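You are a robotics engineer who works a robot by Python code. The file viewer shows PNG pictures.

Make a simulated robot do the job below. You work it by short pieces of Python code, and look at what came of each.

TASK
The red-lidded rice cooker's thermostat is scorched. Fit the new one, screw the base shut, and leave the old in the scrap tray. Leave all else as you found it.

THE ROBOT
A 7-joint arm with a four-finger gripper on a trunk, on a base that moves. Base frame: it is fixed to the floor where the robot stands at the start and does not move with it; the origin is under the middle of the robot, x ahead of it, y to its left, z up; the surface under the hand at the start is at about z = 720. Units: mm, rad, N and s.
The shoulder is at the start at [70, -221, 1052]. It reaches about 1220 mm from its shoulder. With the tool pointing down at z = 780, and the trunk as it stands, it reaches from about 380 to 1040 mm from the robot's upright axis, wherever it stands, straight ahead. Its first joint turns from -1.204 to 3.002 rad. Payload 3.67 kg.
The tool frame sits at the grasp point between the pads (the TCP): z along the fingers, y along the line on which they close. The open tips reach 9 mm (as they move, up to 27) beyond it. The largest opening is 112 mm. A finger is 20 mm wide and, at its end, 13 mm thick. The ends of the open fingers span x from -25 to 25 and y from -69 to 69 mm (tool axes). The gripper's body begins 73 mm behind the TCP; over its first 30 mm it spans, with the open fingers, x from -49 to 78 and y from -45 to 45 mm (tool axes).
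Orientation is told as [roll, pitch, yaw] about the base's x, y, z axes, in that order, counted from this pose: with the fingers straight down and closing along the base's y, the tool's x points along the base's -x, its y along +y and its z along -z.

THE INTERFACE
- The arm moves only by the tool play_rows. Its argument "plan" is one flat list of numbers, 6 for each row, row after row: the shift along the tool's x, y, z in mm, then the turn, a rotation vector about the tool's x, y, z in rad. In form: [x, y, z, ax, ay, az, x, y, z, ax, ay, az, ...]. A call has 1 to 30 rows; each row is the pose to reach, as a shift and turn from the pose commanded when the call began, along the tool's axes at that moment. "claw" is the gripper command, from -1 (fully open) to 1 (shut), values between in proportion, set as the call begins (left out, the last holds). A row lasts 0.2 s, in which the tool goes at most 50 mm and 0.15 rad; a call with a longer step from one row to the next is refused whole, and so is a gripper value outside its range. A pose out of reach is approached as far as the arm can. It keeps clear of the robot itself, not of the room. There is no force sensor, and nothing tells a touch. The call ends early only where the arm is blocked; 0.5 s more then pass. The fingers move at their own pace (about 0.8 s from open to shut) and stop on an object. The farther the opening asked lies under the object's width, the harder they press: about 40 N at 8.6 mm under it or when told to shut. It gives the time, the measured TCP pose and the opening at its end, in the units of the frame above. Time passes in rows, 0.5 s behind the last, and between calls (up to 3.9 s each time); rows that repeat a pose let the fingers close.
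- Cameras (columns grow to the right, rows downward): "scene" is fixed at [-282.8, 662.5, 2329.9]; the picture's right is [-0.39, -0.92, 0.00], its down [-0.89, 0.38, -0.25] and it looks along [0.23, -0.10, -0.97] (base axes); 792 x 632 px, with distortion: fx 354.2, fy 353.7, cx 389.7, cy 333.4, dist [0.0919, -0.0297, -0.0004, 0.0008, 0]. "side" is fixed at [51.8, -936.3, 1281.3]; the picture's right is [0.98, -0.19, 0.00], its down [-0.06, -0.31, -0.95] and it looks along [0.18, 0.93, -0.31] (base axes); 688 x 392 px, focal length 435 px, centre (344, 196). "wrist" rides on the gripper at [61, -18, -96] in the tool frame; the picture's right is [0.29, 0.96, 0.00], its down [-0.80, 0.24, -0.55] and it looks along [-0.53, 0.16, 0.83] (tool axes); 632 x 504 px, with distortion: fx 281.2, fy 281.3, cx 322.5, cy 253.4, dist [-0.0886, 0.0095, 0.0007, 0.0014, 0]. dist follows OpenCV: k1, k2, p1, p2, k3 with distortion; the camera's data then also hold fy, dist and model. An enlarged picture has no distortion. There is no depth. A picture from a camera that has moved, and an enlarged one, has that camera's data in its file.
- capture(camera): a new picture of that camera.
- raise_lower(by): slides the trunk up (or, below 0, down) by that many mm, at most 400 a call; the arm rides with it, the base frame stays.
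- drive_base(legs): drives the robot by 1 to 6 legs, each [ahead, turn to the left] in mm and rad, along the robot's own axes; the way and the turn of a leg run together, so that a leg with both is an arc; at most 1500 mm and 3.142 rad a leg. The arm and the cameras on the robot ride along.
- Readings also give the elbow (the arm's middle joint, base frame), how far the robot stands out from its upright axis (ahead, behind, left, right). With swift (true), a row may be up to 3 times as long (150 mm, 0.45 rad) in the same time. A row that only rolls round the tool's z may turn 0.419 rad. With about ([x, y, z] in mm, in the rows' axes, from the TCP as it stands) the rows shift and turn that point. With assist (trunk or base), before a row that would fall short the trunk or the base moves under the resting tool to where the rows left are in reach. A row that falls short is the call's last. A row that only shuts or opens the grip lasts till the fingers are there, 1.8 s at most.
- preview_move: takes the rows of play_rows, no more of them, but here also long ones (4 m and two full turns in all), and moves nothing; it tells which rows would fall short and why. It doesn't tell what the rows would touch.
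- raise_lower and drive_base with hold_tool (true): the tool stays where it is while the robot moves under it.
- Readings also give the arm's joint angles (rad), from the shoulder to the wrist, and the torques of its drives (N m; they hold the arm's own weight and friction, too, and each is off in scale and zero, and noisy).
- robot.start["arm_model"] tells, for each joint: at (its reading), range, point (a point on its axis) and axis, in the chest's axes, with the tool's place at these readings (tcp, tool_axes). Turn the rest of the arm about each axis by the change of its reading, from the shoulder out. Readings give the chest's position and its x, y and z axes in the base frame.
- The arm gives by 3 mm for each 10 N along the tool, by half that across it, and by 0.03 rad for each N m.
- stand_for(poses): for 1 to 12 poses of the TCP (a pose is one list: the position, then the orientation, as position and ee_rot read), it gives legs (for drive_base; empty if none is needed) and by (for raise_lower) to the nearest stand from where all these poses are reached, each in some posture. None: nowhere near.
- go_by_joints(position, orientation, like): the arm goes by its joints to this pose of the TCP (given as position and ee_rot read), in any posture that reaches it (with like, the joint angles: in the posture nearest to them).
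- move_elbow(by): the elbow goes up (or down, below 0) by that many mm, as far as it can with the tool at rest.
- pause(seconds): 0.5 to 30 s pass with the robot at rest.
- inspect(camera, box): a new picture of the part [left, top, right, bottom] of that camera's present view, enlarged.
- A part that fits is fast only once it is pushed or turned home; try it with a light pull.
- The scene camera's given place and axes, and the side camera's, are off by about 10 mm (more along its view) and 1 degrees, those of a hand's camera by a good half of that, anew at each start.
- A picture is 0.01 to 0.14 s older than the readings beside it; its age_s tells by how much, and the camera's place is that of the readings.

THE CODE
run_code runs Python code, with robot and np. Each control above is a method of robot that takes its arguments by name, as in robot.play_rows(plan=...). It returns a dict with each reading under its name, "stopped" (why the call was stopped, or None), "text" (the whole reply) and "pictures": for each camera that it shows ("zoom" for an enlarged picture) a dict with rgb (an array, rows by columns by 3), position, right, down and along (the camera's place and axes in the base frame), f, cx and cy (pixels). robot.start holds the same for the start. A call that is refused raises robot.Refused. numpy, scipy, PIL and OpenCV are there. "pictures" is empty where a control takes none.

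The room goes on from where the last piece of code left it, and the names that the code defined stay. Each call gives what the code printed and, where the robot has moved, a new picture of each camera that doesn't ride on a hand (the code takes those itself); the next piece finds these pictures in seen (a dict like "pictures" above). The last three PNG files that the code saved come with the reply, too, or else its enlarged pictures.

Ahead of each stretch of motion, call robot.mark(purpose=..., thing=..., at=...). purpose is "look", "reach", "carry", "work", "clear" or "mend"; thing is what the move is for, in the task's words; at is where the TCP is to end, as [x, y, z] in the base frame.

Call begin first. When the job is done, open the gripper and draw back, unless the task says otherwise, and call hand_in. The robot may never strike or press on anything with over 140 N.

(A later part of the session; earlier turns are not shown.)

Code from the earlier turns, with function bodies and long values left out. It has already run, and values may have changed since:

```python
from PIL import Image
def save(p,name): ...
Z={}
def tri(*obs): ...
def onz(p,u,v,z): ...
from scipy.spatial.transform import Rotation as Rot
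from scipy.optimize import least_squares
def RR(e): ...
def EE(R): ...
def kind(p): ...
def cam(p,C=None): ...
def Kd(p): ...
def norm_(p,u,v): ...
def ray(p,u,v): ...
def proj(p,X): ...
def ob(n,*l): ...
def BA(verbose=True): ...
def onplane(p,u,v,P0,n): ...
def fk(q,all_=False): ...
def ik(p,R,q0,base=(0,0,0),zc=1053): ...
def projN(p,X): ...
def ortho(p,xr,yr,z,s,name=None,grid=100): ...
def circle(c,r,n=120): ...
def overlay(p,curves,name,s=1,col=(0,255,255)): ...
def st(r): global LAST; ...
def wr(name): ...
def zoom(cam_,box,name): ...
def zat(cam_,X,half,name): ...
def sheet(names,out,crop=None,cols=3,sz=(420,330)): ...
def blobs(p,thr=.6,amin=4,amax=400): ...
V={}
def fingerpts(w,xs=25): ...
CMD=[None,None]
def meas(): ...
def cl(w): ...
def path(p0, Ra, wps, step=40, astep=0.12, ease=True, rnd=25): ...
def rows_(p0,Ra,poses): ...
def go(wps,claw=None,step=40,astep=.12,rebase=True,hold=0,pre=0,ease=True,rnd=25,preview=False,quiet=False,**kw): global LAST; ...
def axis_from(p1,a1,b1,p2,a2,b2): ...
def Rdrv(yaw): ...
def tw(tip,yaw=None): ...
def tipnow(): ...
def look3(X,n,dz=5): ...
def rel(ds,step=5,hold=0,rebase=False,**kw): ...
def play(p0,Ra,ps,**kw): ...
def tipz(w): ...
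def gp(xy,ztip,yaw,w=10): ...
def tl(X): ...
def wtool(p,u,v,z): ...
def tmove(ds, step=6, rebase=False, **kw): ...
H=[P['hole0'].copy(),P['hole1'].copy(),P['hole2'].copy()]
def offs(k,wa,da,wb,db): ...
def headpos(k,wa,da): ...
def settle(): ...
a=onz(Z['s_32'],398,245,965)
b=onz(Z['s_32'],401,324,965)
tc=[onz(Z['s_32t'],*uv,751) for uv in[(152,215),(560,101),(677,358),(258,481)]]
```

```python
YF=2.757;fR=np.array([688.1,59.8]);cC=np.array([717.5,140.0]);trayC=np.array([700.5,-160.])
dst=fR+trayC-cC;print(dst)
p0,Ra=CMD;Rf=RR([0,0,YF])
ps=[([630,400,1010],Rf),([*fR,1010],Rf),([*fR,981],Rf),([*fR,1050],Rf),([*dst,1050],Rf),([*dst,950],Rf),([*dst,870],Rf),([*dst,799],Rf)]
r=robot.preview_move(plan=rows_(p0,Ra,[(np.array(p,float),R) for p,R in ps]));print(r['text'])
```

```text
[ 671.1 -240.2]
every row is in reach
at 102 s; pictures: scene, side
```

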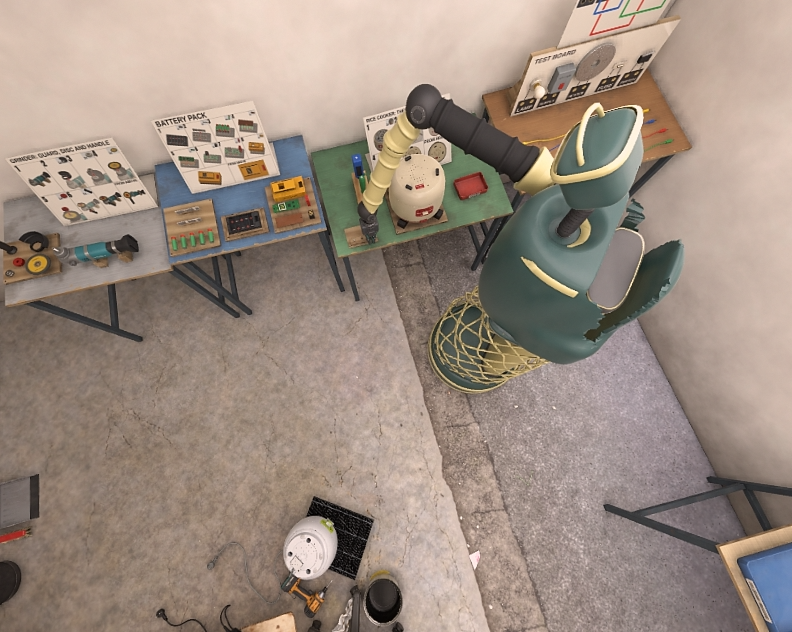

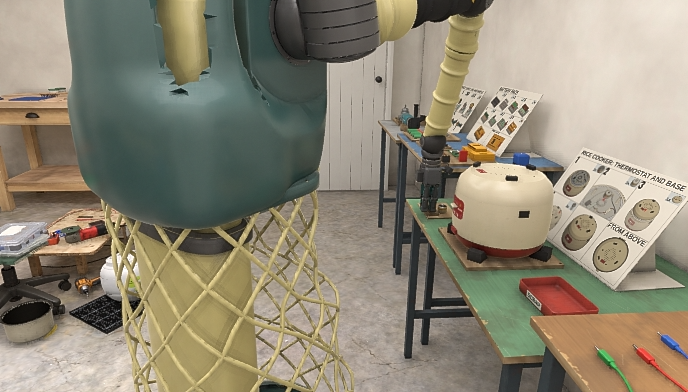

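```python
robot.mark(purpose='clear',thing='front screw',at=list(CMD[0]+[0,0,30]))
p0,Ra=CMD
ps=[(p0+[0,0,1.5],Ra)]*2+[(p0+[0,0,z],Ra) for z in(8,20)]
ps+=path(p0+[0,0,20],Ra,[([618,412,860],Ra),([630,330,1012],RR([0,0,2.93])),([684,85,1014],Rf),([*fR,1004],Rf)],step=45)+[(np.array([*fR,999.]),Rf)]
robot.mark(purpose='reach',thing='base cover',at=[*fR,981])
play(p0,Ra,ps,claw=cl(26));settle()
zat('side',H[1]+[0,0,5],8,'d_33r');zat('side',[*fR,965],8,'d_33');zat('wrist',[*fR,970],70,'w_33');wr('w33')
```

```text
t 106.1 pos [686.6, 58.3, 998.1] rot [-0.006, 0.006, 2.763] grip 26.1 stopped None
  q [2.499, 0.541, -0.117, 2.182, -1.07, -0.396, -1.45] tau [30.79, -19.89, 7.2, -6.03, -0.07, 0.19, -0.02] chest [-0.7, -0.4, 1321.4]
  meas-cmd [-1.5 -1.5 -0.9]
t 106.6 pos [686.8, 58.7, 998.2] rot [-0.004, 0.004, 2.755] grip 26.1 stopped None
  q [2.498, 0.541, -0.115, 2.182, -1.065, -0.396, -1.447] tau [30.86, -20.67, 7.24, -5.79, -0.04, 0.19, -0.02] chest [-0.7, -0.5, 1321.4]
  meas-cmd [-1.3 -1.1 -0.8]
at 107 s; pictures: scene, side, d_33.png, w_33.png, w33.png
```

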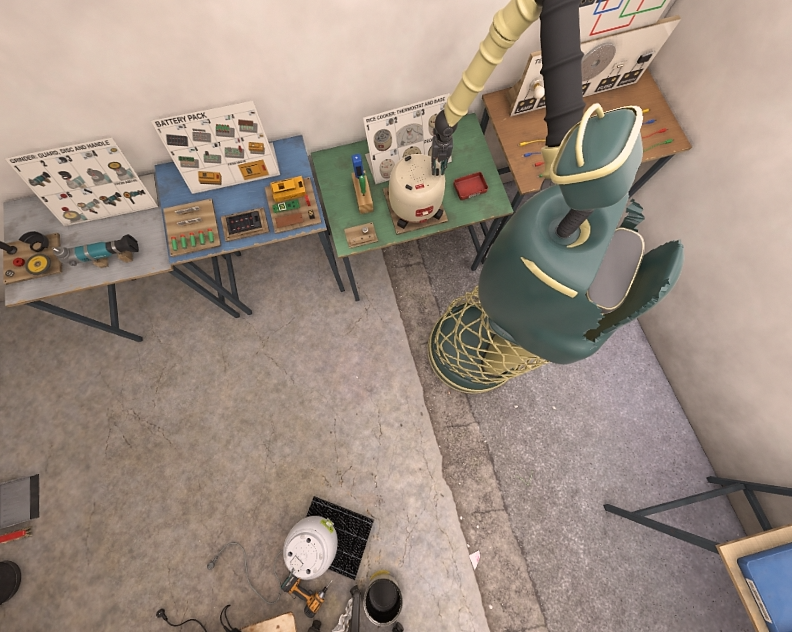

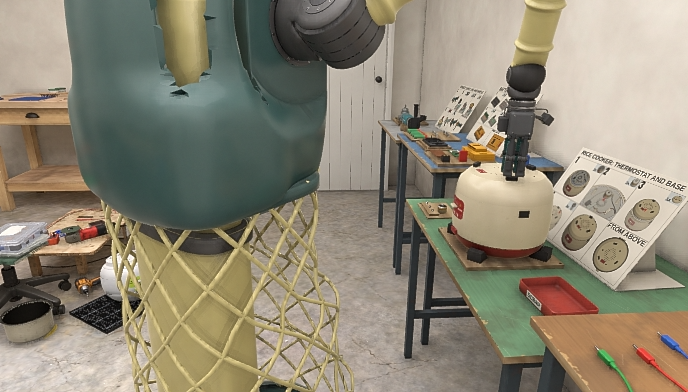

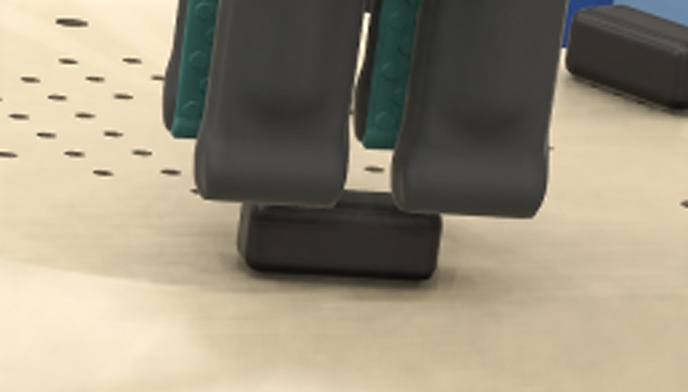

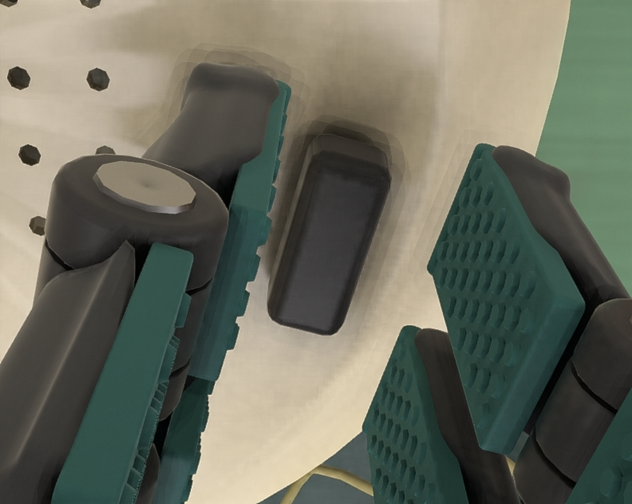

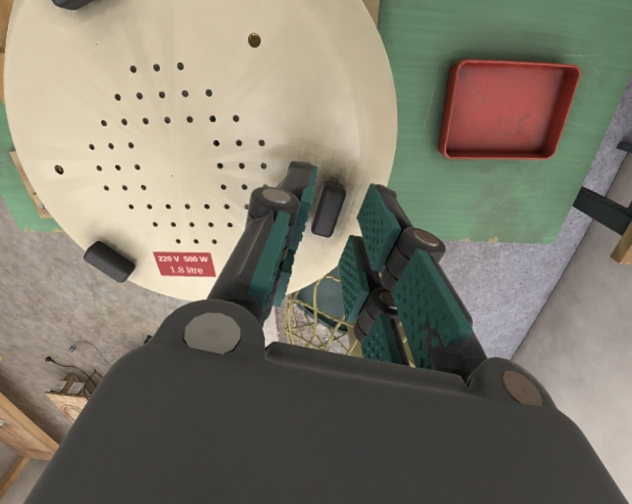

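```python
c_=np.array([wtool(Z['w_33'],*uv,32.2) for uv in[(317,163),(377,173),(332,326),(277,314)]]);print(c_,c_.mean(0),np.arctan2(*((c_[0]+c_[1]-c_[2]-c_[3])[1::-1])))
print([wtool(Z['w_33'],*uv,26.6) for uv in[(291,84),(478,143),(427,272),(404,326)]])
save(Z['d_33r'],'a.png')
```

```text
[[ 13.1  -5.1  32.2]
 [ 14.2   3.7  32.2]
 [-12.1   5.1  32.2]
 [-12.6  -3.9  32.2]] [ 0.65 -0.05 32.2 ] -0.049958395721942744
[array([ 24.5, -12.3,  26.6]), array([24.2, 14.6, 26.6]), array([ 3.8, 14.8, 26.6]), array([-5.9, 14.7, 26.6])]
at 107 s; pictures: a.png
```

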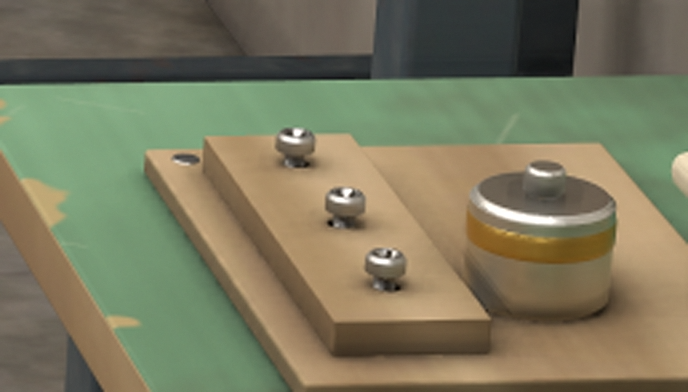

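```python
p0,Ra=CMD;Rf=Rot.from_euler('z',.045).as_matrix()@Ra;d=Ra@np.array([1.4,-.5,0])
go([(p0+d+[0,0,-5],Rf),(p0+d+[0,0,-16.6],Rf)],step=6,rebase=False,rnd=0)
tmove([],claw=1,hold=1)
COVER_CMD=[CMD[0].copy(),CMD[1].copy()];COVER_M=meas()
wr('w34');zat('side',[717,140,930],45,'d_34');zat('scene',[717,140,930],36,'s_34')
robot.mark(purpose='carry',thing='base cover',at=list(CMD[0]+[0,0,30]))
tmove([[0,0,-28]],step=6);settle()
wr('w35');zat('side',[717,140,930],45,'d_35');zat('scene',[717,140,930],36,'s_35')
```

```text
t 107.7 pos [690.8, 58.8, 982.1] rot [-0.006, 0.001, 2.807] grip 26.1 stopped None
  q [2.463, 0.546, -0.11, 2.166, -1.093, -0.38, -1.477] tau [31.36, -20.32, 7.3, -5.46, -0.06, 0.28, 0.03] chest [-0.6, -0.5, 1321.4]
  meas-cmd [ 1.2 -0.9 -0.3] [ 0.0053 -0.0029  0.005 ]
t 108.5 pos [690.8, 58.4, 981.6] rot [-0.005, 0.002, 2.797] grip 13.2 stopped None
  q [2.461, 0.545, -0.11, 2.164, -1.089, -0.38, -1.47] tau [31.19, -19.84, 8.53, -5.01, -0.2, 0.8, -0.27] chest [-0.6, -0.6, 1321.4]
  meas-cmd [ 1.2 -1.3 -0.8] [ 0.004  -0.0036 -0.005 ]
t 110.0 pos [688.7, 58.5, 1011.4] rot [-0.002, 0.003, 2.807] grip 13.2 stopped None
  q [2.529, 0.564, -0.108, 2.182, -1.059, -0.443, -1.51] tau [31.12, -20.81, 8.14, -6.62, 0.09, 0.37, -0.01] chest [-0.4, -0.3, 1321.4]
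  meas-cmd [-0.9 -1.2  1. ] [ 0.0009 -0.0035  0.005 ]
t 110.5 pos [688.9, 58.5, 1011.4] rot [-0.002, 0.003, 2.807] grip 13.2 stopped None
  q [2.527, 0.564, -0.106, 2.182, -1.059, -0.443, -1.51] tau [31.37, -21.34, 7.93, -6.65, -0.07, 0.45, 0.0] chest [-0.5, -0.4, 1321.4]
  meas-cmd [-0.7 -1.2  1. ]
at 111 s; pictures: scene, side, w35.png, d_35.png, s_35.png
```

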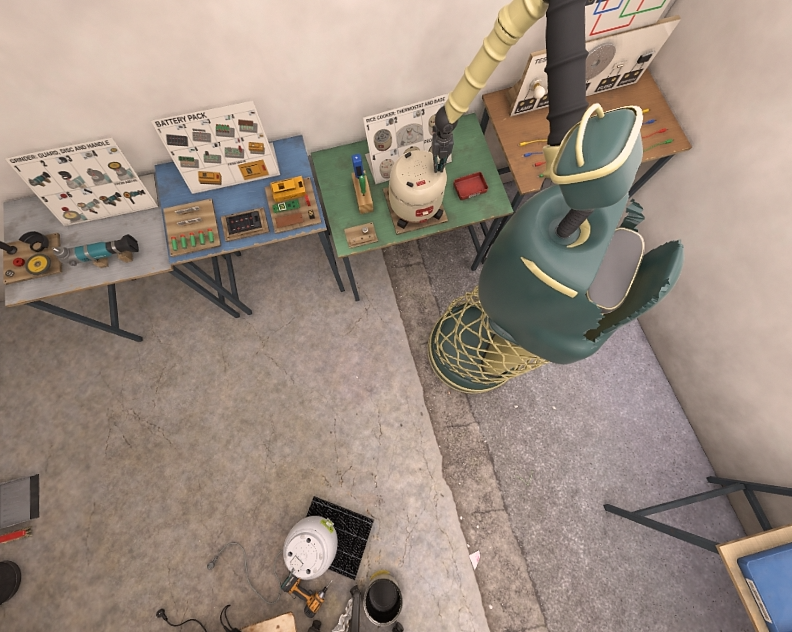

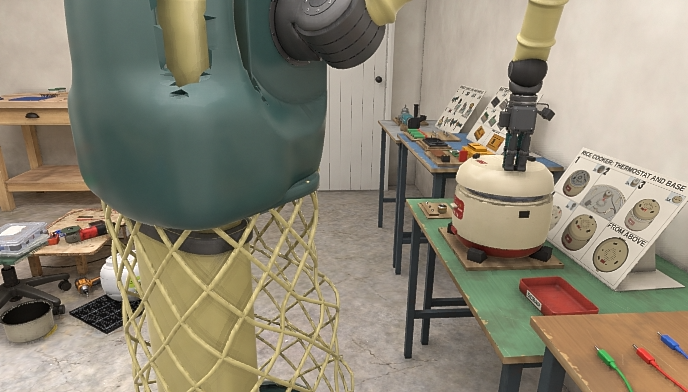

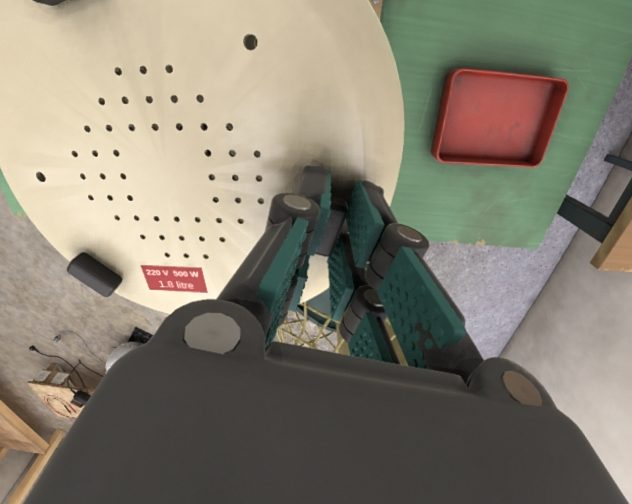

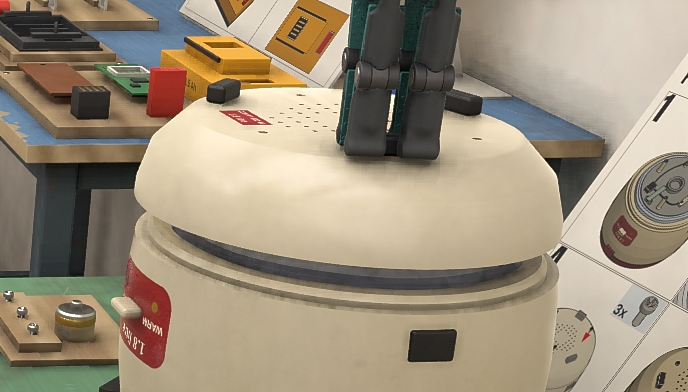

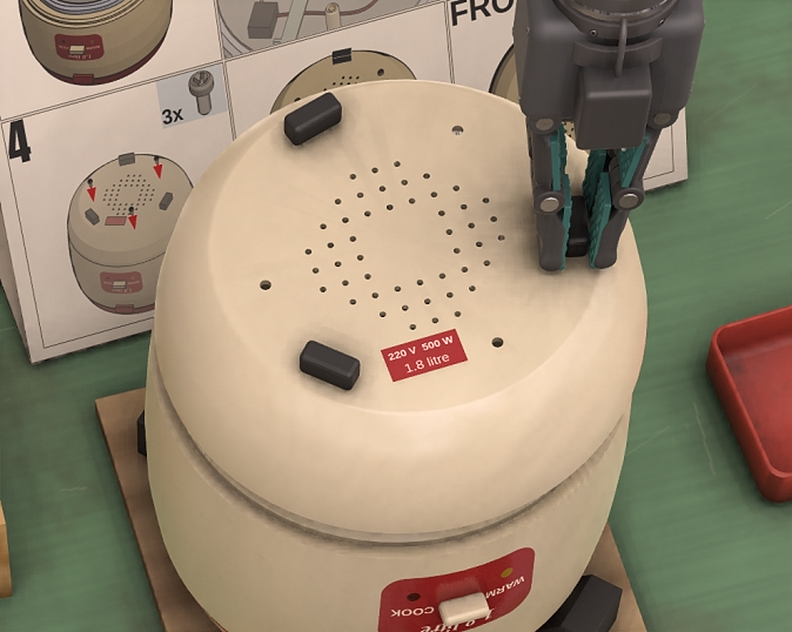

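```python
P=BA(False)
zt=np.mean([P[k][2] for k in P if k.startswith('v')]);print('cover top',zt)
VM=np.array([(lambda o,d:o+d*(zt-o[2])/d[2])(*ray(Z['s_vent'],u,v)) for u,v in V['s_vent'][0]]);cC3=VM.mean(0);print(cC3)
SH=np.array([[*P[k][:2],zt] for k in('scrL','scrF','scrB')]);print(SH)
def fitcover(names,x0=np.zeros(6),verbose=True,thr=.75):
    bl={k:blobs(Z[k],thr,2,900) for k in names};x=np.array(x0,float)
    def X(x): return (VM-cC3)@Rot.from_rotvec(x[3:]).as_matrix().T+cC3+x[:3]
    for it in range(8):
        M=[]
        for k in names:
            uv=projN(Z[k],X(x));sp=np.sort(np.linalg.norm(uv[:,None]-uv[None],axis=2),1)[:,1]
            d=np.linalg.norm(uv[:,None]-bl[k][None],axis=2);j=d.argmin(1);ok=d.min(1)<sp*(.5 if it<4 else .25);M.append((k,ok,bl[k][j[ok]]))
        f=lambda x:np.concatenate([(projN(Z[k],X(x))[ok]-b).ravel() for k,ok,b in M])
        s=least_squares(f,x,loss='soft_l1',f_scale=.5,x_scale=[1,1,1,.01,.01,.01]);x=s.x
    if verbose: print(names,'shift',np.round(x[:3],2),'rot',np.round(x[3:],4),'n',[int(m[1].sum()) for m in M],'rms',np.round(np.sqrt(np.mean(s.fun**2)),2))
    return x
x34=fitcover(['s_34','d_34']);x35=fitcover(['s_35','d_35'],[0,0,27,0,0,0])
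fitcover(['w34']);fitcover(['w35'],[0,0,27,0,0,0])
Rc=Rot.from_rotvec(x35[3:]).as_matrix()
cv=[(circle([0,0,h],r_,150))@Rc.T+cC3+x35[:3] for h,r_ in[(-50,127)]]+[circle([*cC3[:2],zt-50],127,150)]
overlay(Z['d_35'],cv,'a.png',2)
```

```text
cover top 953.6363300669959
[717.93753243 139.89430799 953.63633007]
[[726.67362366 214.39058063 953.63633007]
 [645.06189697 122.96617159 953.63633007]
 [769.30750523  85.33386019 953.63633007]]
['s_34', 'd_34'] shift [0.2  0.11 0.39] rot [ 0.0014 -0.0019  0.0265] n [48, 22] rms 0.27
['s_35', 'd_35'] shift [-2.93 -0.24 26.81] rot [-0.0148  0.0083  0.041 ] n [48, 21] rms 0.14
['w34'] shift [-0.45  0.04 -1.2 ] rot [0.0008 0.0049 0.0271] n [48] rms 0.09
['w35'] shift [-3.54  0.22 25.78] rot [-0.0175  0.015   0.0408] n [48] rms 0.1
at 111 s; pictures: a.png
```

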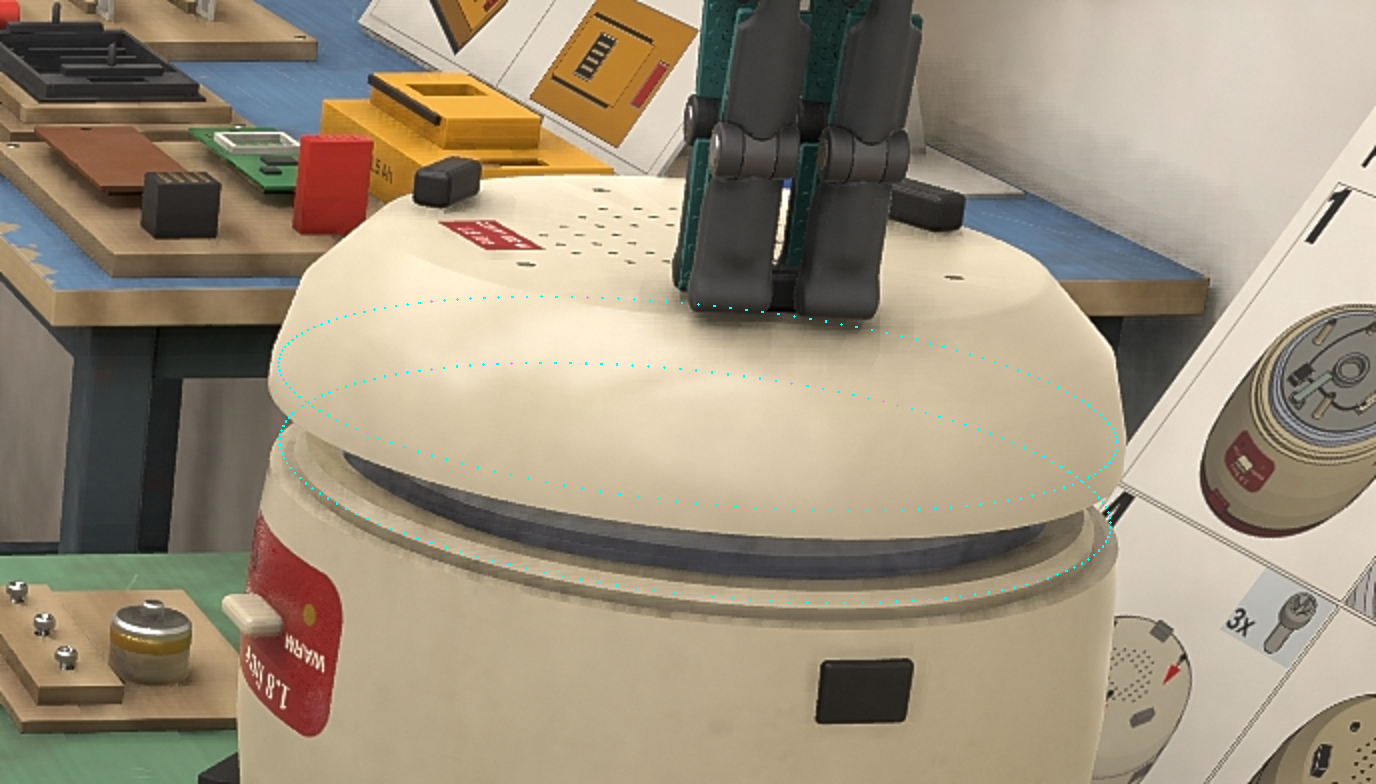

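```python
p0,Ra=CMD
sh=np.array([700.5,-164,0])-np.array([*(cC3+x35[:3])[:2],0]);print(sh)
robot.mark(purpose='carry',thing='base cover',at=list(p0+sh+[0,0,-205]))
go([(p0+[0,0,46],Ra),(p0+sh*.85+[0,0,46],Ra),(p0+sh+[0,0,25],Ra),(p0+sh+[0,0,0],Ra)],step=32,rebase=False,rnd=10)
zat('side',[700,-164,900],70,'d_36');zat('scene',[717,140,900],30,'s_36');wr('w36')
```

```text
[ -14.5112836  -303.65765878    0.        ]
t 113.9 pos [677.9, -244.9, 1011.3] rot [-0.002, 0.003, 2.807] grip 13.2 stopped None
  q [2.843, 0.67, -0.836, 2.243, -0.764, -0.262, -2.346] tau [17.49, -36.02, 4.45, -6.2, -0.13, 0.44, 0.04] chest [0.9, -1.2, 1322.2]
  meas-cmd [ 2.8 -1.   0.9] [ 0.0009 -0.0035  0.005 ]
at 114 s; pictures: scene, side, d_36.png, s_36.png, w36.png
```

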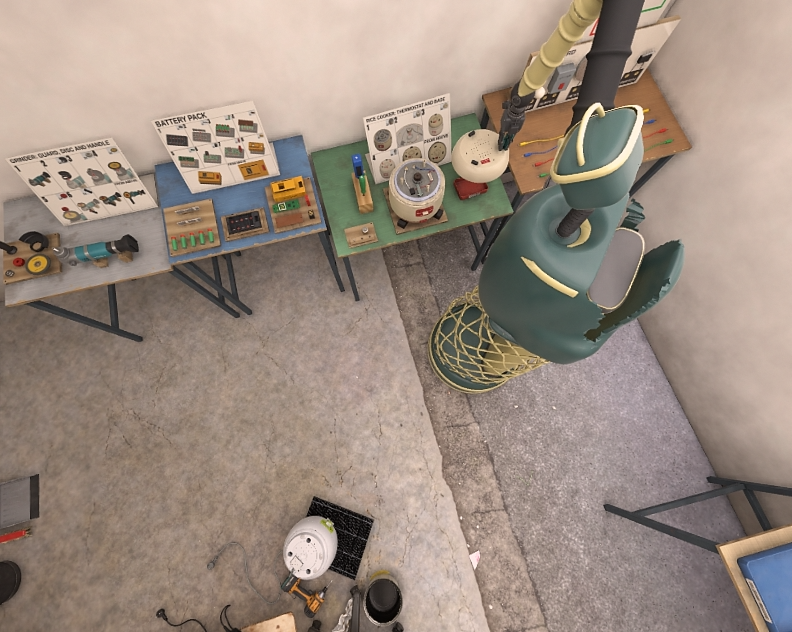

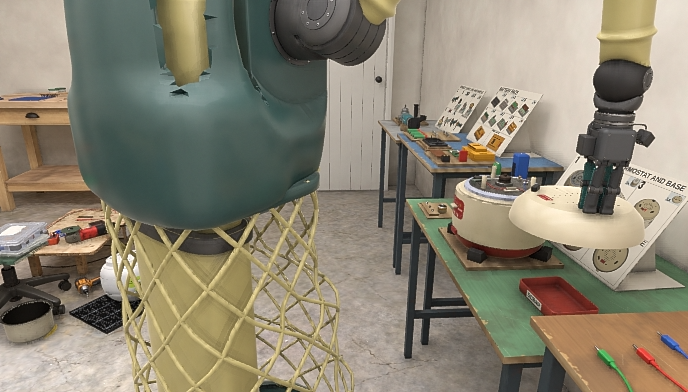

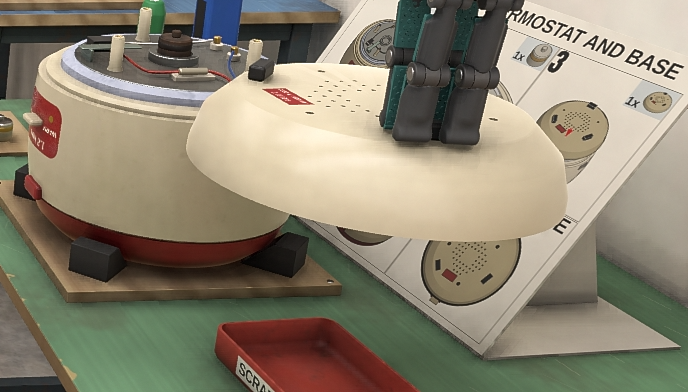

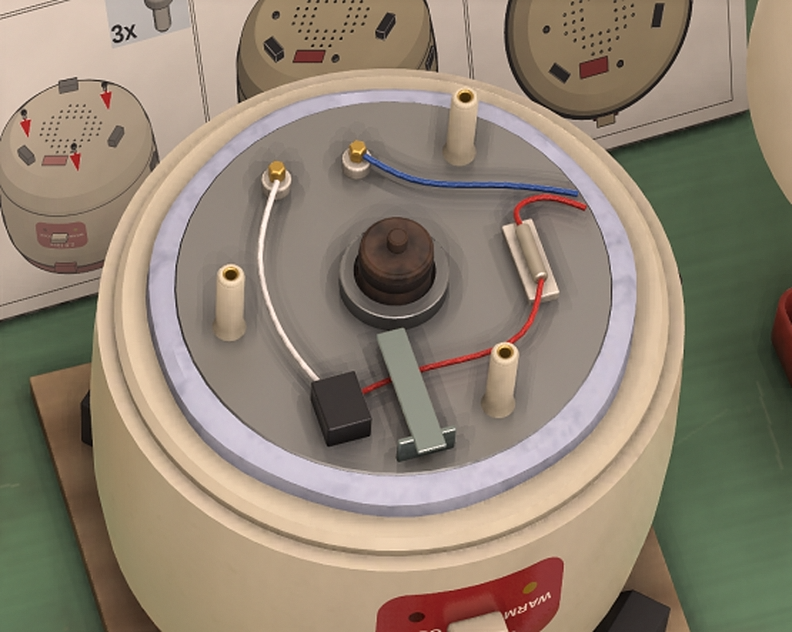

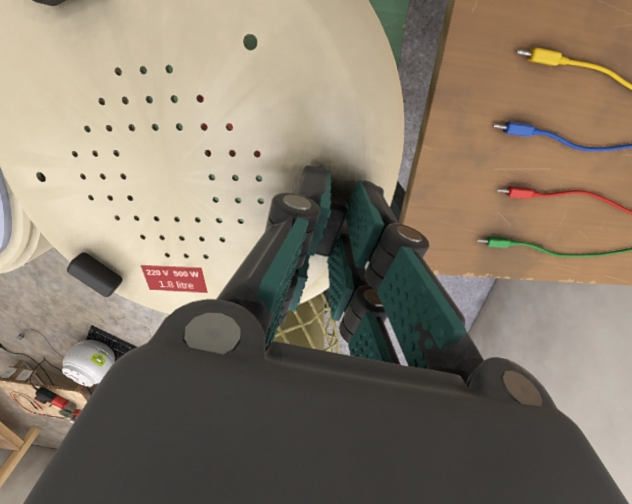

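```python
m0=meas()
r=robot.raise_lower(by=-190);st(r);settle()
zat('side',[700,-164,760],55,'d_37');zat('scene',[700,-164,760],36,'s_37')
x37=fitcover(['s_37','d_37'],np.r_[x35[:3]+meas()[0]-np.array([688.9,58.5,1011.4]),x35[3:]])
print(cC3+x37[:3])
```

```text
t 117.0 pos [677.8, -243.8, 821.9] rot [-0.004, 0.002, 2.808] grip 13.2 stopped None
  q [2.84, 0.667, -0.836, 2.244, -0.744, -0.257, -2.367] tau [17.93, -35.28, 4.01, -5.97, -0.12, 0.3, 0.03] chest [0.8, -0.7, 1132.4]
t 117.5 pos [677.9, -243.8, 821.9] rot [-0.004, 0.002, 2.808] grip 13.2 stopped None
  q [2.841, 0.667, -0.836, 2.244, -0.747, -0.258, -2.363] tau [17.04, -36.07, 4.14, -6.21, 0.07, 0.4, -0.02] chest [0.7, -0.7, 1132.2]
  meas-cmd [ 2.800e+00  1.000e-01 -1.885e+02]
['s_37', 'd_37'] shift [ -14.31 -301.57 -164.22] rot [-0.0126  0.0044  0.0428] n [48, 28] rms 0.39
[ 703.62263459 -161.67222906  789.41891974]
at 118 s; pictures: scene, side, d_37.png, s_37.png
```

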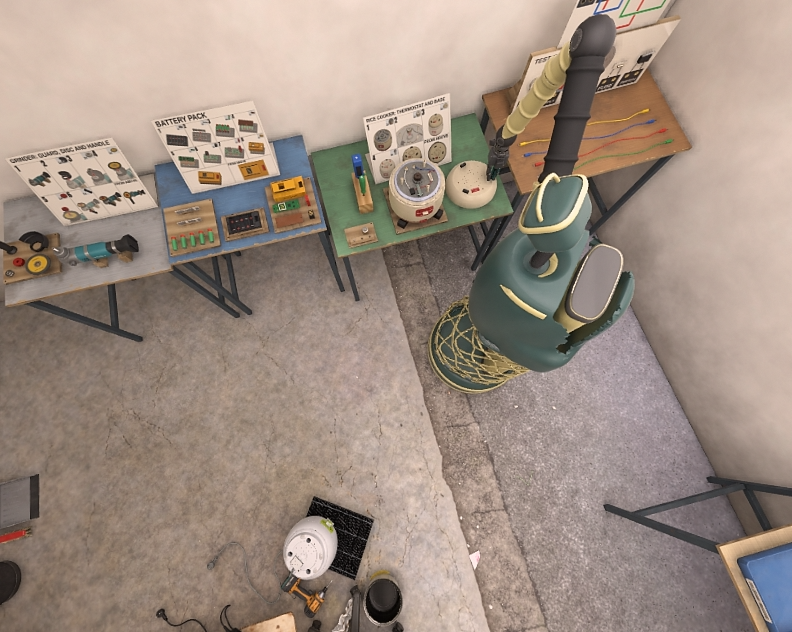

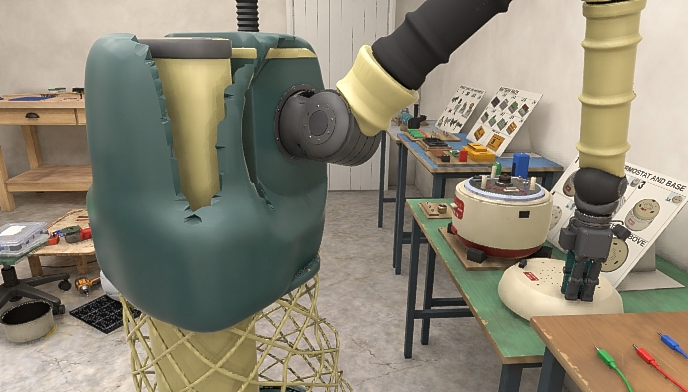

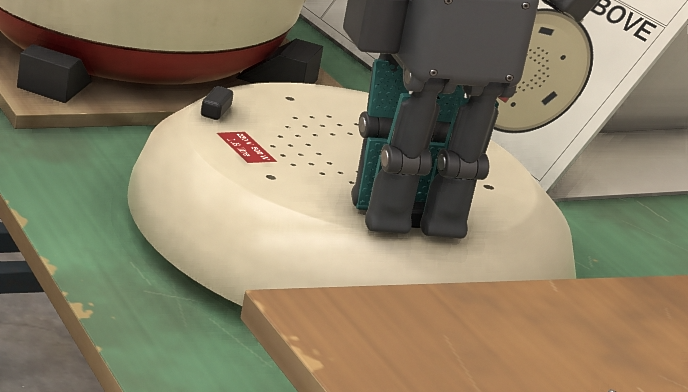

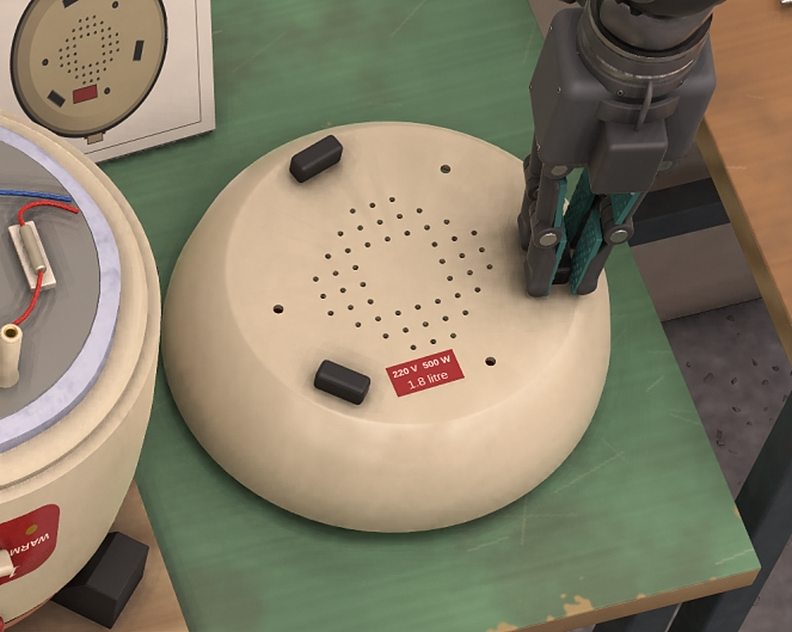

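```python
CMD[:]=meas()
rel([[0,0,-8],[0,0,-12.5]],step=3,hold=1)
zat('side',[700,-164,760],55,'d_38');zat('scene',[700,-164,760],36,'s_38')
x38=fitcover(['s_38','d_38'],x37+[0,0,-11,0,0,0]);print(cC3+x38[:3])
PARK_CMD=[CMD[0].copy(),CMD[1].copy()];PARK_M=meas()
zat('side',[718,140,930],14,'d_38t');zat('scene',[718,140,930],14,'s_38t')
```

```text
t 119.0 pos [677.4, -244.4, 808.7] rot [-0.004, 0.002, 2.808] grip 13.2 stopped None
  q [2.812, 0.677, -0.827, 2.239, -0.754, -0.234, -2.354] tau [18.06, -35.94, 3.56, -5.88, -0.02, 0.33, -0.01] chest [0.8, -0.7, 1132.2]
  meas-cmd [-0.5 -0.6 -0.7] [0. 0. 0.]
['s_38', 'd_38'] shift [ -14.46 -301.23 -175.14] rot [-0.0127  0.0047  0.043 ] n [48, 29] rms 0.43
[ 703.47712367 -161.33110122  778.4913512 ]
at 119 s; pictures: scene, side, s_38.png, d_38t.png, s_38t.png
```

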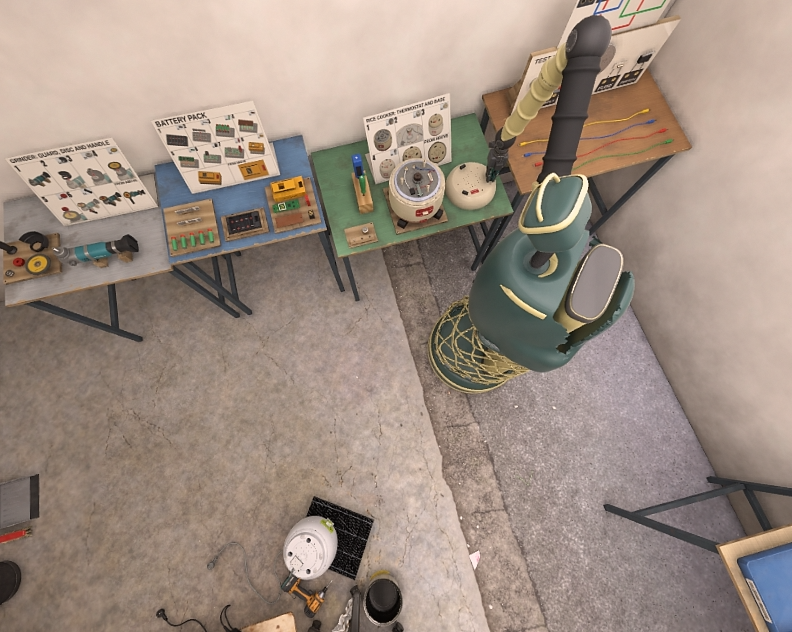

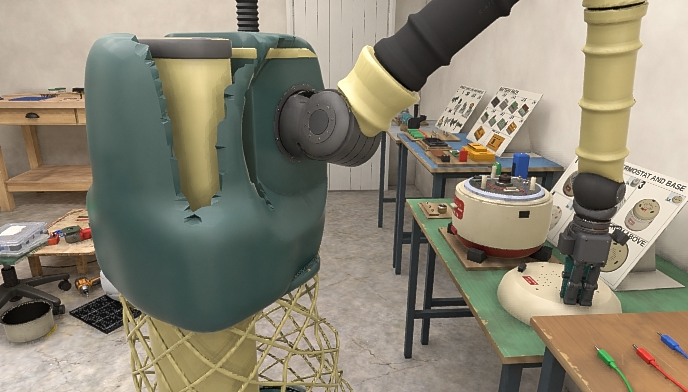

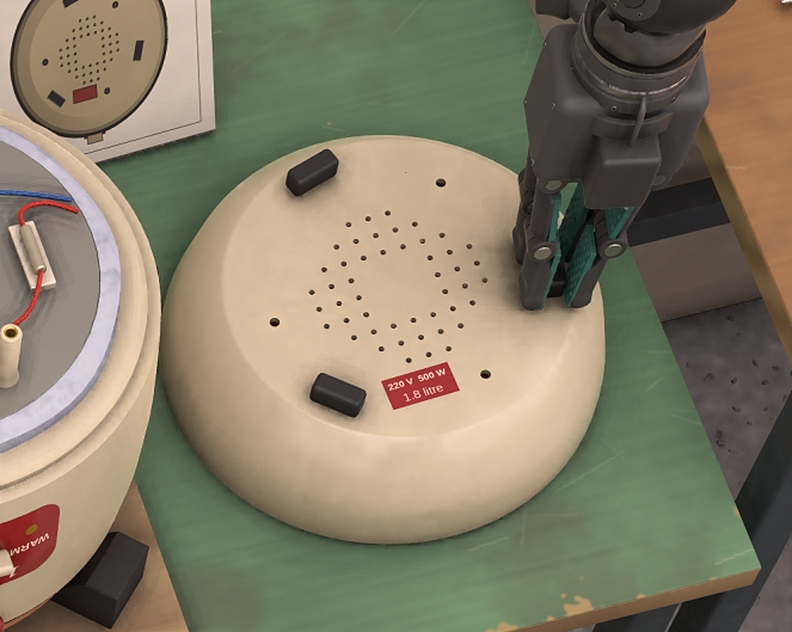

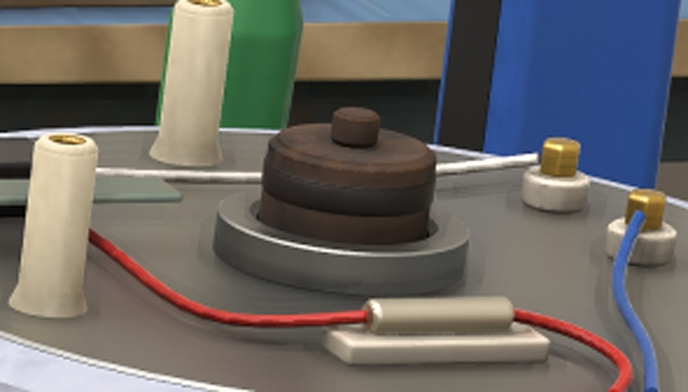

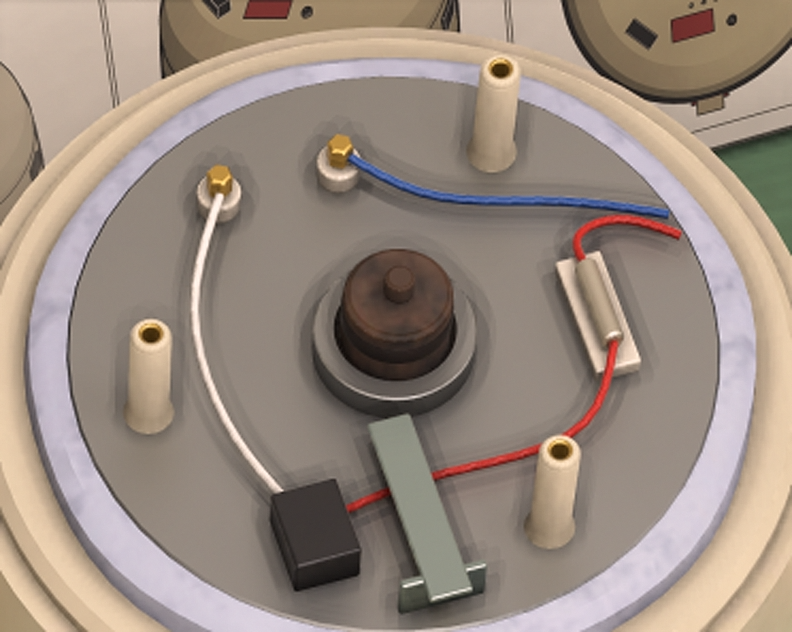

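```python
rel([[0,0,-3]],step=1.5,hold=1)
zat('side',[700,-164,760],55,'d_38');zat('scene',[700,-164,760],36,'s_38')
x38=fitcover(['s_38','d_38'],x38+[0,0,-2,0,0,0]);print(cC3+x38[:3])
PARK_CMD=[CMD[0].copy(),CMD[1].copy()];PARK_M=meas()
S_,D_=Z['s_38t'],Z['d_38t']
print('pin',tri((S_,399,279),(D_,356.5,113)));print('bodytop',tri((S_,398,294),(D_,352,144)));print('ringtop',tri((S_,394.5,338),(D_,343,222)))
print('postF',tri((S_,560,450),(D_,67,140)),'postL',tri((S_,151,333),(D_,204,2)))
th=tri((S_,398,294),(D_,352,144))[0]
print('body dia',np.linalg.norm(onz(S_,342,298,th[2]-2)-onz(S_,454,298,th[2]-2)),'ring out',np.linalg.norm(onz(S_,314,338,921)-onz(S_,475,338,921)),'ring in',np.linalg.norm(onz(S_,334,338,921)-onz(S_,456,338,921)))
print('lever',tri((S_,411,416),(D_,181,196)),'postB',onz(S_,500,69,950))
import os
for n in['d_38','s_38']: os.remove(n+'.png')
```

```text
t 119.8 pos [676.7, -244.1, 806.4] rot [-0.01, 0.002, 2.805] grip 13.2 stopped None
  q [2.81, 0.684, -0.831, 2.239, -0.756, -0.222, -2.354] tau [17.71, -34.96, 3.15, -5.54, -0.07, 0.12, -0.04] chest [0.6, -0.6, 1132.2]
  meas-cmd [-1.2 -0.3  0. ] [ 0.0057 -0.002  -0.003 ]
['s_38', 'd_38'] shift [ -14.4  -301.46 -177.3 ] rot [-0.0019 -0.0037  0.0434] n [48, 30] rms 0.52
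[ 703.53740514 -161.56648269  776.33452886]
pin (array([718.4, 139.9, 947.4]), [0.2, 0.2])
bodytop (array([718.3, 139.9, 941. ]), [0.1, 0.1])
ringtop (array([717.9, 140. , 924.2]), [1.0, 1.0])
postF (array([645.9, 121.2, 950.5]), [0.0, 0.0]) postL (array([726. , 214.1, 950.9]), [0.1, 0.1])
body dia 32.36927555568705 ring out 46.98467835369313 ring in 35.60014044916115
lever (array([687.2, 148.2, 929.2]), [0.2, 0.2]) postB [770.9  85.9 950. ]
at 120 s; pictures: scene, side, 382_zoom.png, 384_zoom.png
```

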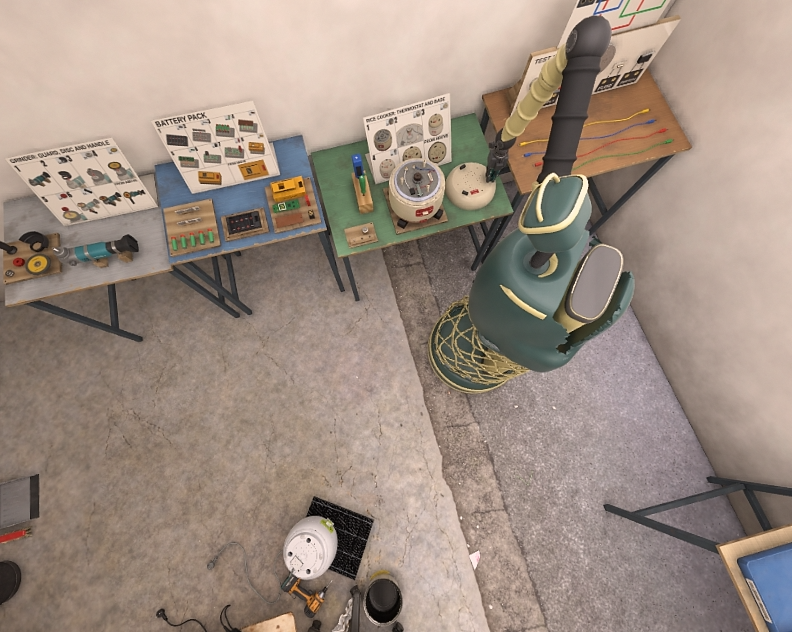

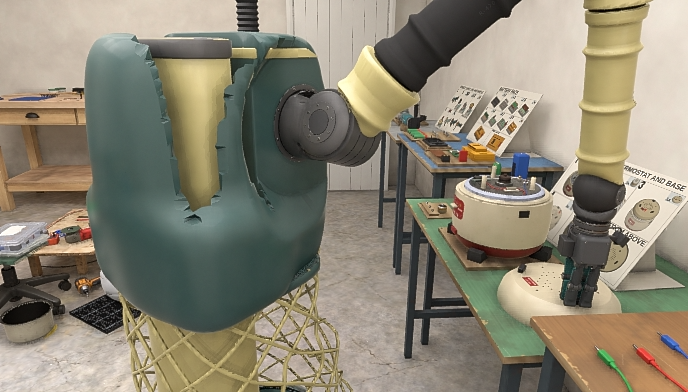

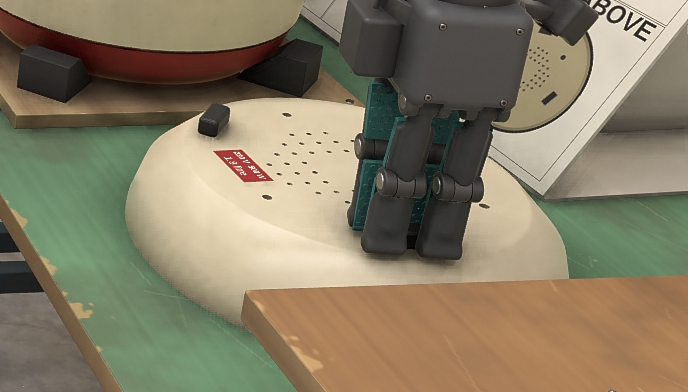

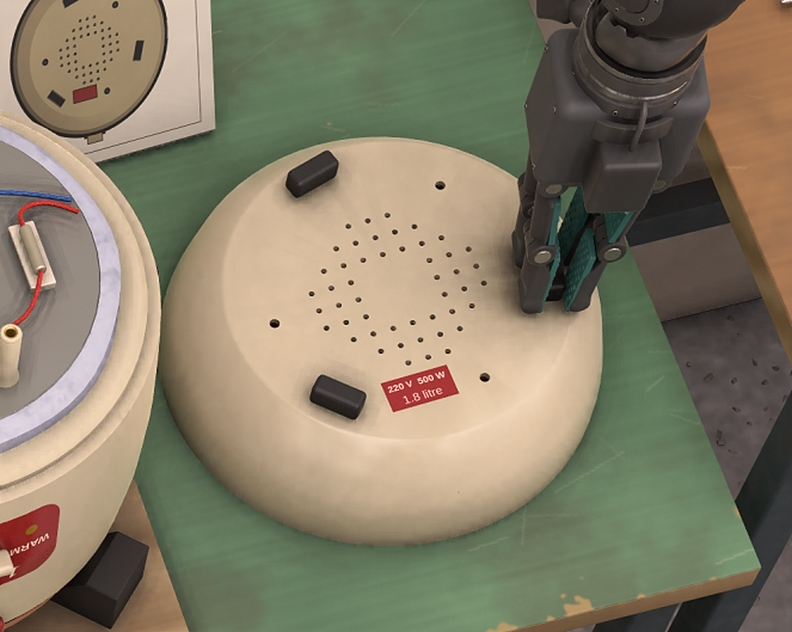

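```python
YT=2.98;Rt=RR([0,0,YT]);thO=np.array([718.2,139.9])
robot.mark(purpose='clear',thing='base cover',at=list(CMD[0]+[0,0,40]))
p0,Ra=CMD
ps=[(p0,Ra)]*2+[(p0+[0,0,z],Ra) for z in(8,24)]
ps+=path(p0+[0,0,24],Ra,[([682,-225,890],Ra),([705,-50,1005],Rt),([717,125,1005],Rt),([*thO,990],Rt)],step=45)+[(np.array([*thO,983.]),Rt)]
robot.mark(purpose='reach',thing='old thermostat',at=[*thO,954])
play(p0,Ra,ps,claw=cl(48));settle()
zat('side',[718,140,935],14,'d_39');zat('wrist',[718,140,941],70,'w_39');zoom('side',[440,150,560,270],'d_cook2')
A=np.abs(Z['d_cook2']['rgb'].astype(int)-Z['d_cook']['rgb']).clip(0,60)*4;Image.fromarray(A.astype(np.uint8)).save('d_cook2.png')
```

```text
t 123.9 pos [719.3, 138.3, 982.7] rot [-0.001, 0.006, 2.972] grip 47.4 stopped None
  q [2.7, 0.278, -0.12, 2.044, -0.337, -0.641, -2.211] tau [30.48, -14.32, 4.89, -11.89, -0.14, 0.3, -0.04] chest [0.3, -0.0, 1132.1]
  meas-cmd [ 1.1 -1.6 -0.3]
t 124.4 pos [719.4, 138.1, 982.8] rot [-0.001, 0.006, 2.972] grip 47.4 stopped None
  q [2.702, 0.279, -0.12, 2.044, -0.337, -0.639, -2.211] tau [31.22, -14.47, 4.58, -11.85, -0.01, 0.29, -0.01] chest [0.5, 0.3, 1132.1]
  meas-cmd [ 1.2 -1.8 -0.2]
at 124 s; pictures: scene, side, d_39.png, w_39.png, d_cook2.png
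```

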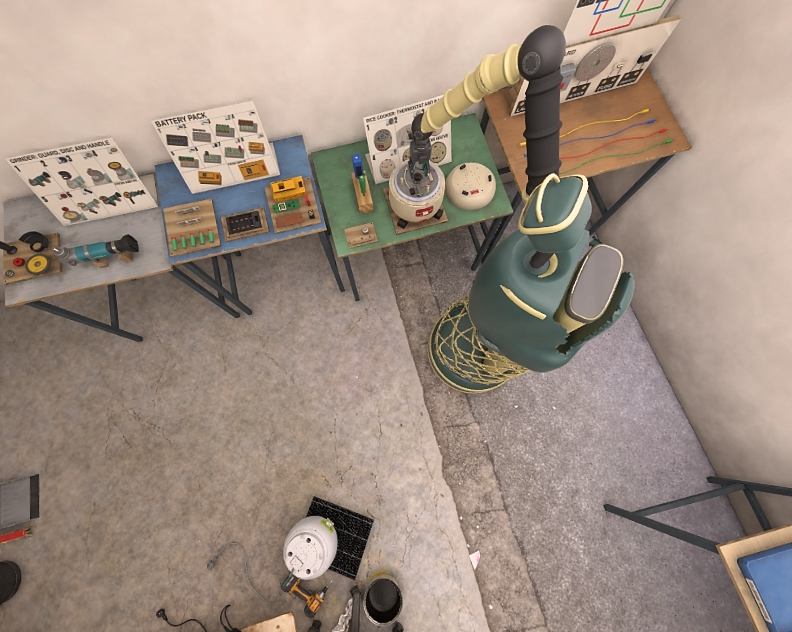

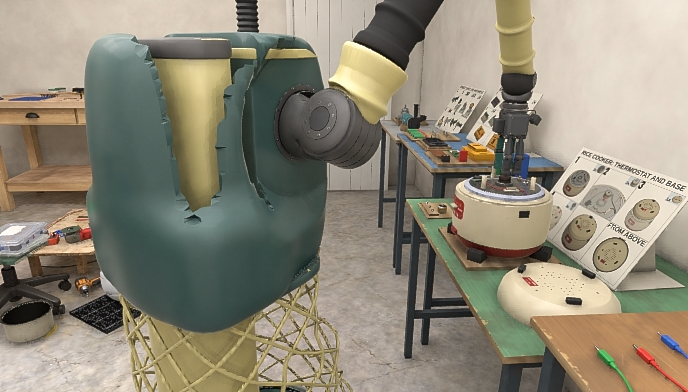

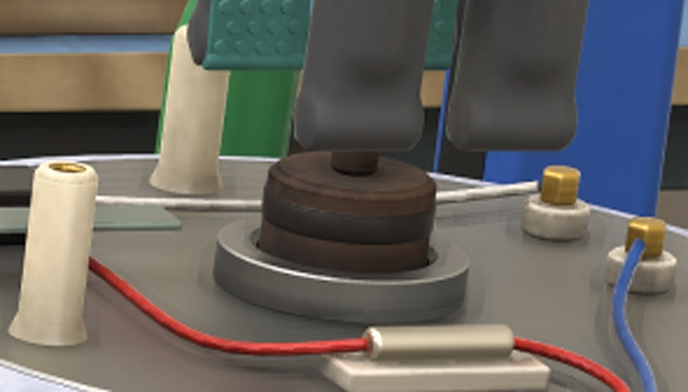

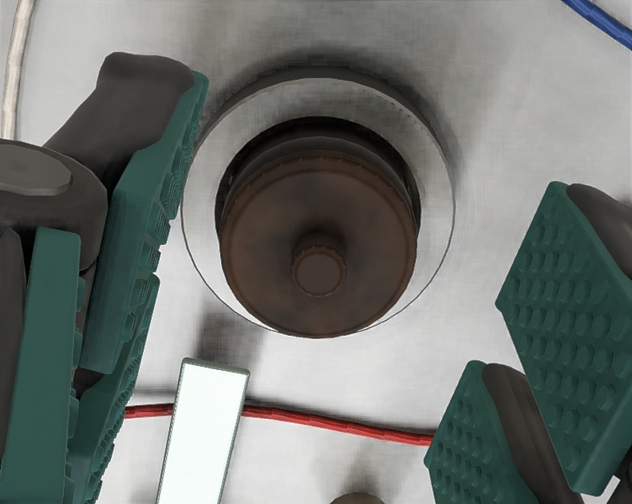

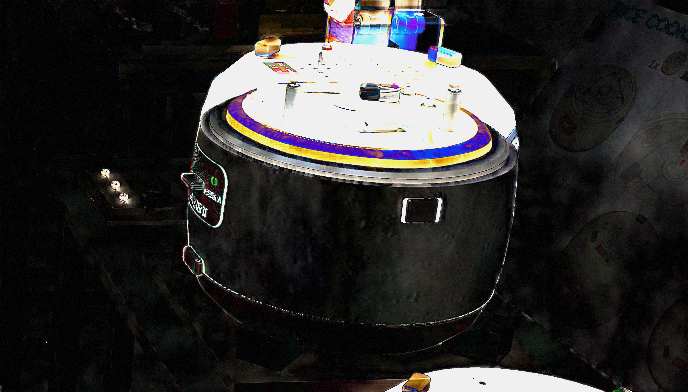

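```python
a=wtool(Z['w_39'],319.5,272,35.4);b=wtool(Z['w_39'],319,250,41.8);print(a,b,tl([*thO,941]))
dx,dy=(a[0]+b[0])/2+.9,(a[1]+b[1])/2-.4
tmove([[dx,dy,8],[dx,dy,28.5]],step=9)
tmove([],claw=1,hold=1)
TH_CMD=[CMD[0].copy(),CMD[1].copy()];TH_M=meas()
zat('side',[718,140,935],20,'d_40')
robot.mark(purpose='work',thing='old thermostat',at=list(CMD[0]+[0,0,8]))
tmove([[0,0,-8]],step=2,ease=False,hold=1)
zat('side',[718,140,935],20,'d_41');zat('wrist',[718,140,941],70,'w_41')
```

```text
[-1.5 -1.4 35.4] [-0.7 -1.7 41.8] [-1.7 -1.5 41.8]
t 125.7 pos [721.3, 140.2, 952.1] rot [-0.001, 0.006, 2.972] grip 47.4 stopped None
  q [2.651, 0.283, -0.12, 2.047, -0.349, -0.586, -2.201] tau [32.74, -14.12, 4.2, -11.69, -0.06, 0.28, 0.0] chest [0.5, 0.1, 1132.1]
  meas-cmd [ 3.  -1.7 -2.4] [-0.     -0.0061 -0.008 ]
t 126.5 pos [720.7, 139.5, 953.7] rot [-0.003, 0.004, 2.972] grip 31.1 stopped None
  q [2.653, 0.283, -0.119, 2.047, -0.349, -0.588, -2.201] tau [30.43, -13.81, 3.9, -11.14, -0.17, 0.13, 0.01] chest [0.1, 0.1, 1132.1]
  meas-cmd [ 2.4 -2.4 -0.8] [ 0.0023 -0.0044 -0.008 ]
t 127.9 pos [718.7, 141.0, 961.2] rot [-0.001, 0.004, 2.972] grip 31.1 stopped None
  q [2.663, 0.274, -0.122, 2.047, -0.332, -0.599, -2.215] tau [32.25, -13.96, 4.09, -11.85, -0.05, 0.15, -0.04] chest [0.4, 0.2, 1132.5]
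  meas-cmd [ 0.4 -0.9 -1.3] [ 0.0003 -0.0041 -0.008 ]
at 128 s; pictures: scene, side, d_40.png, d_41.png, w_41.png
```

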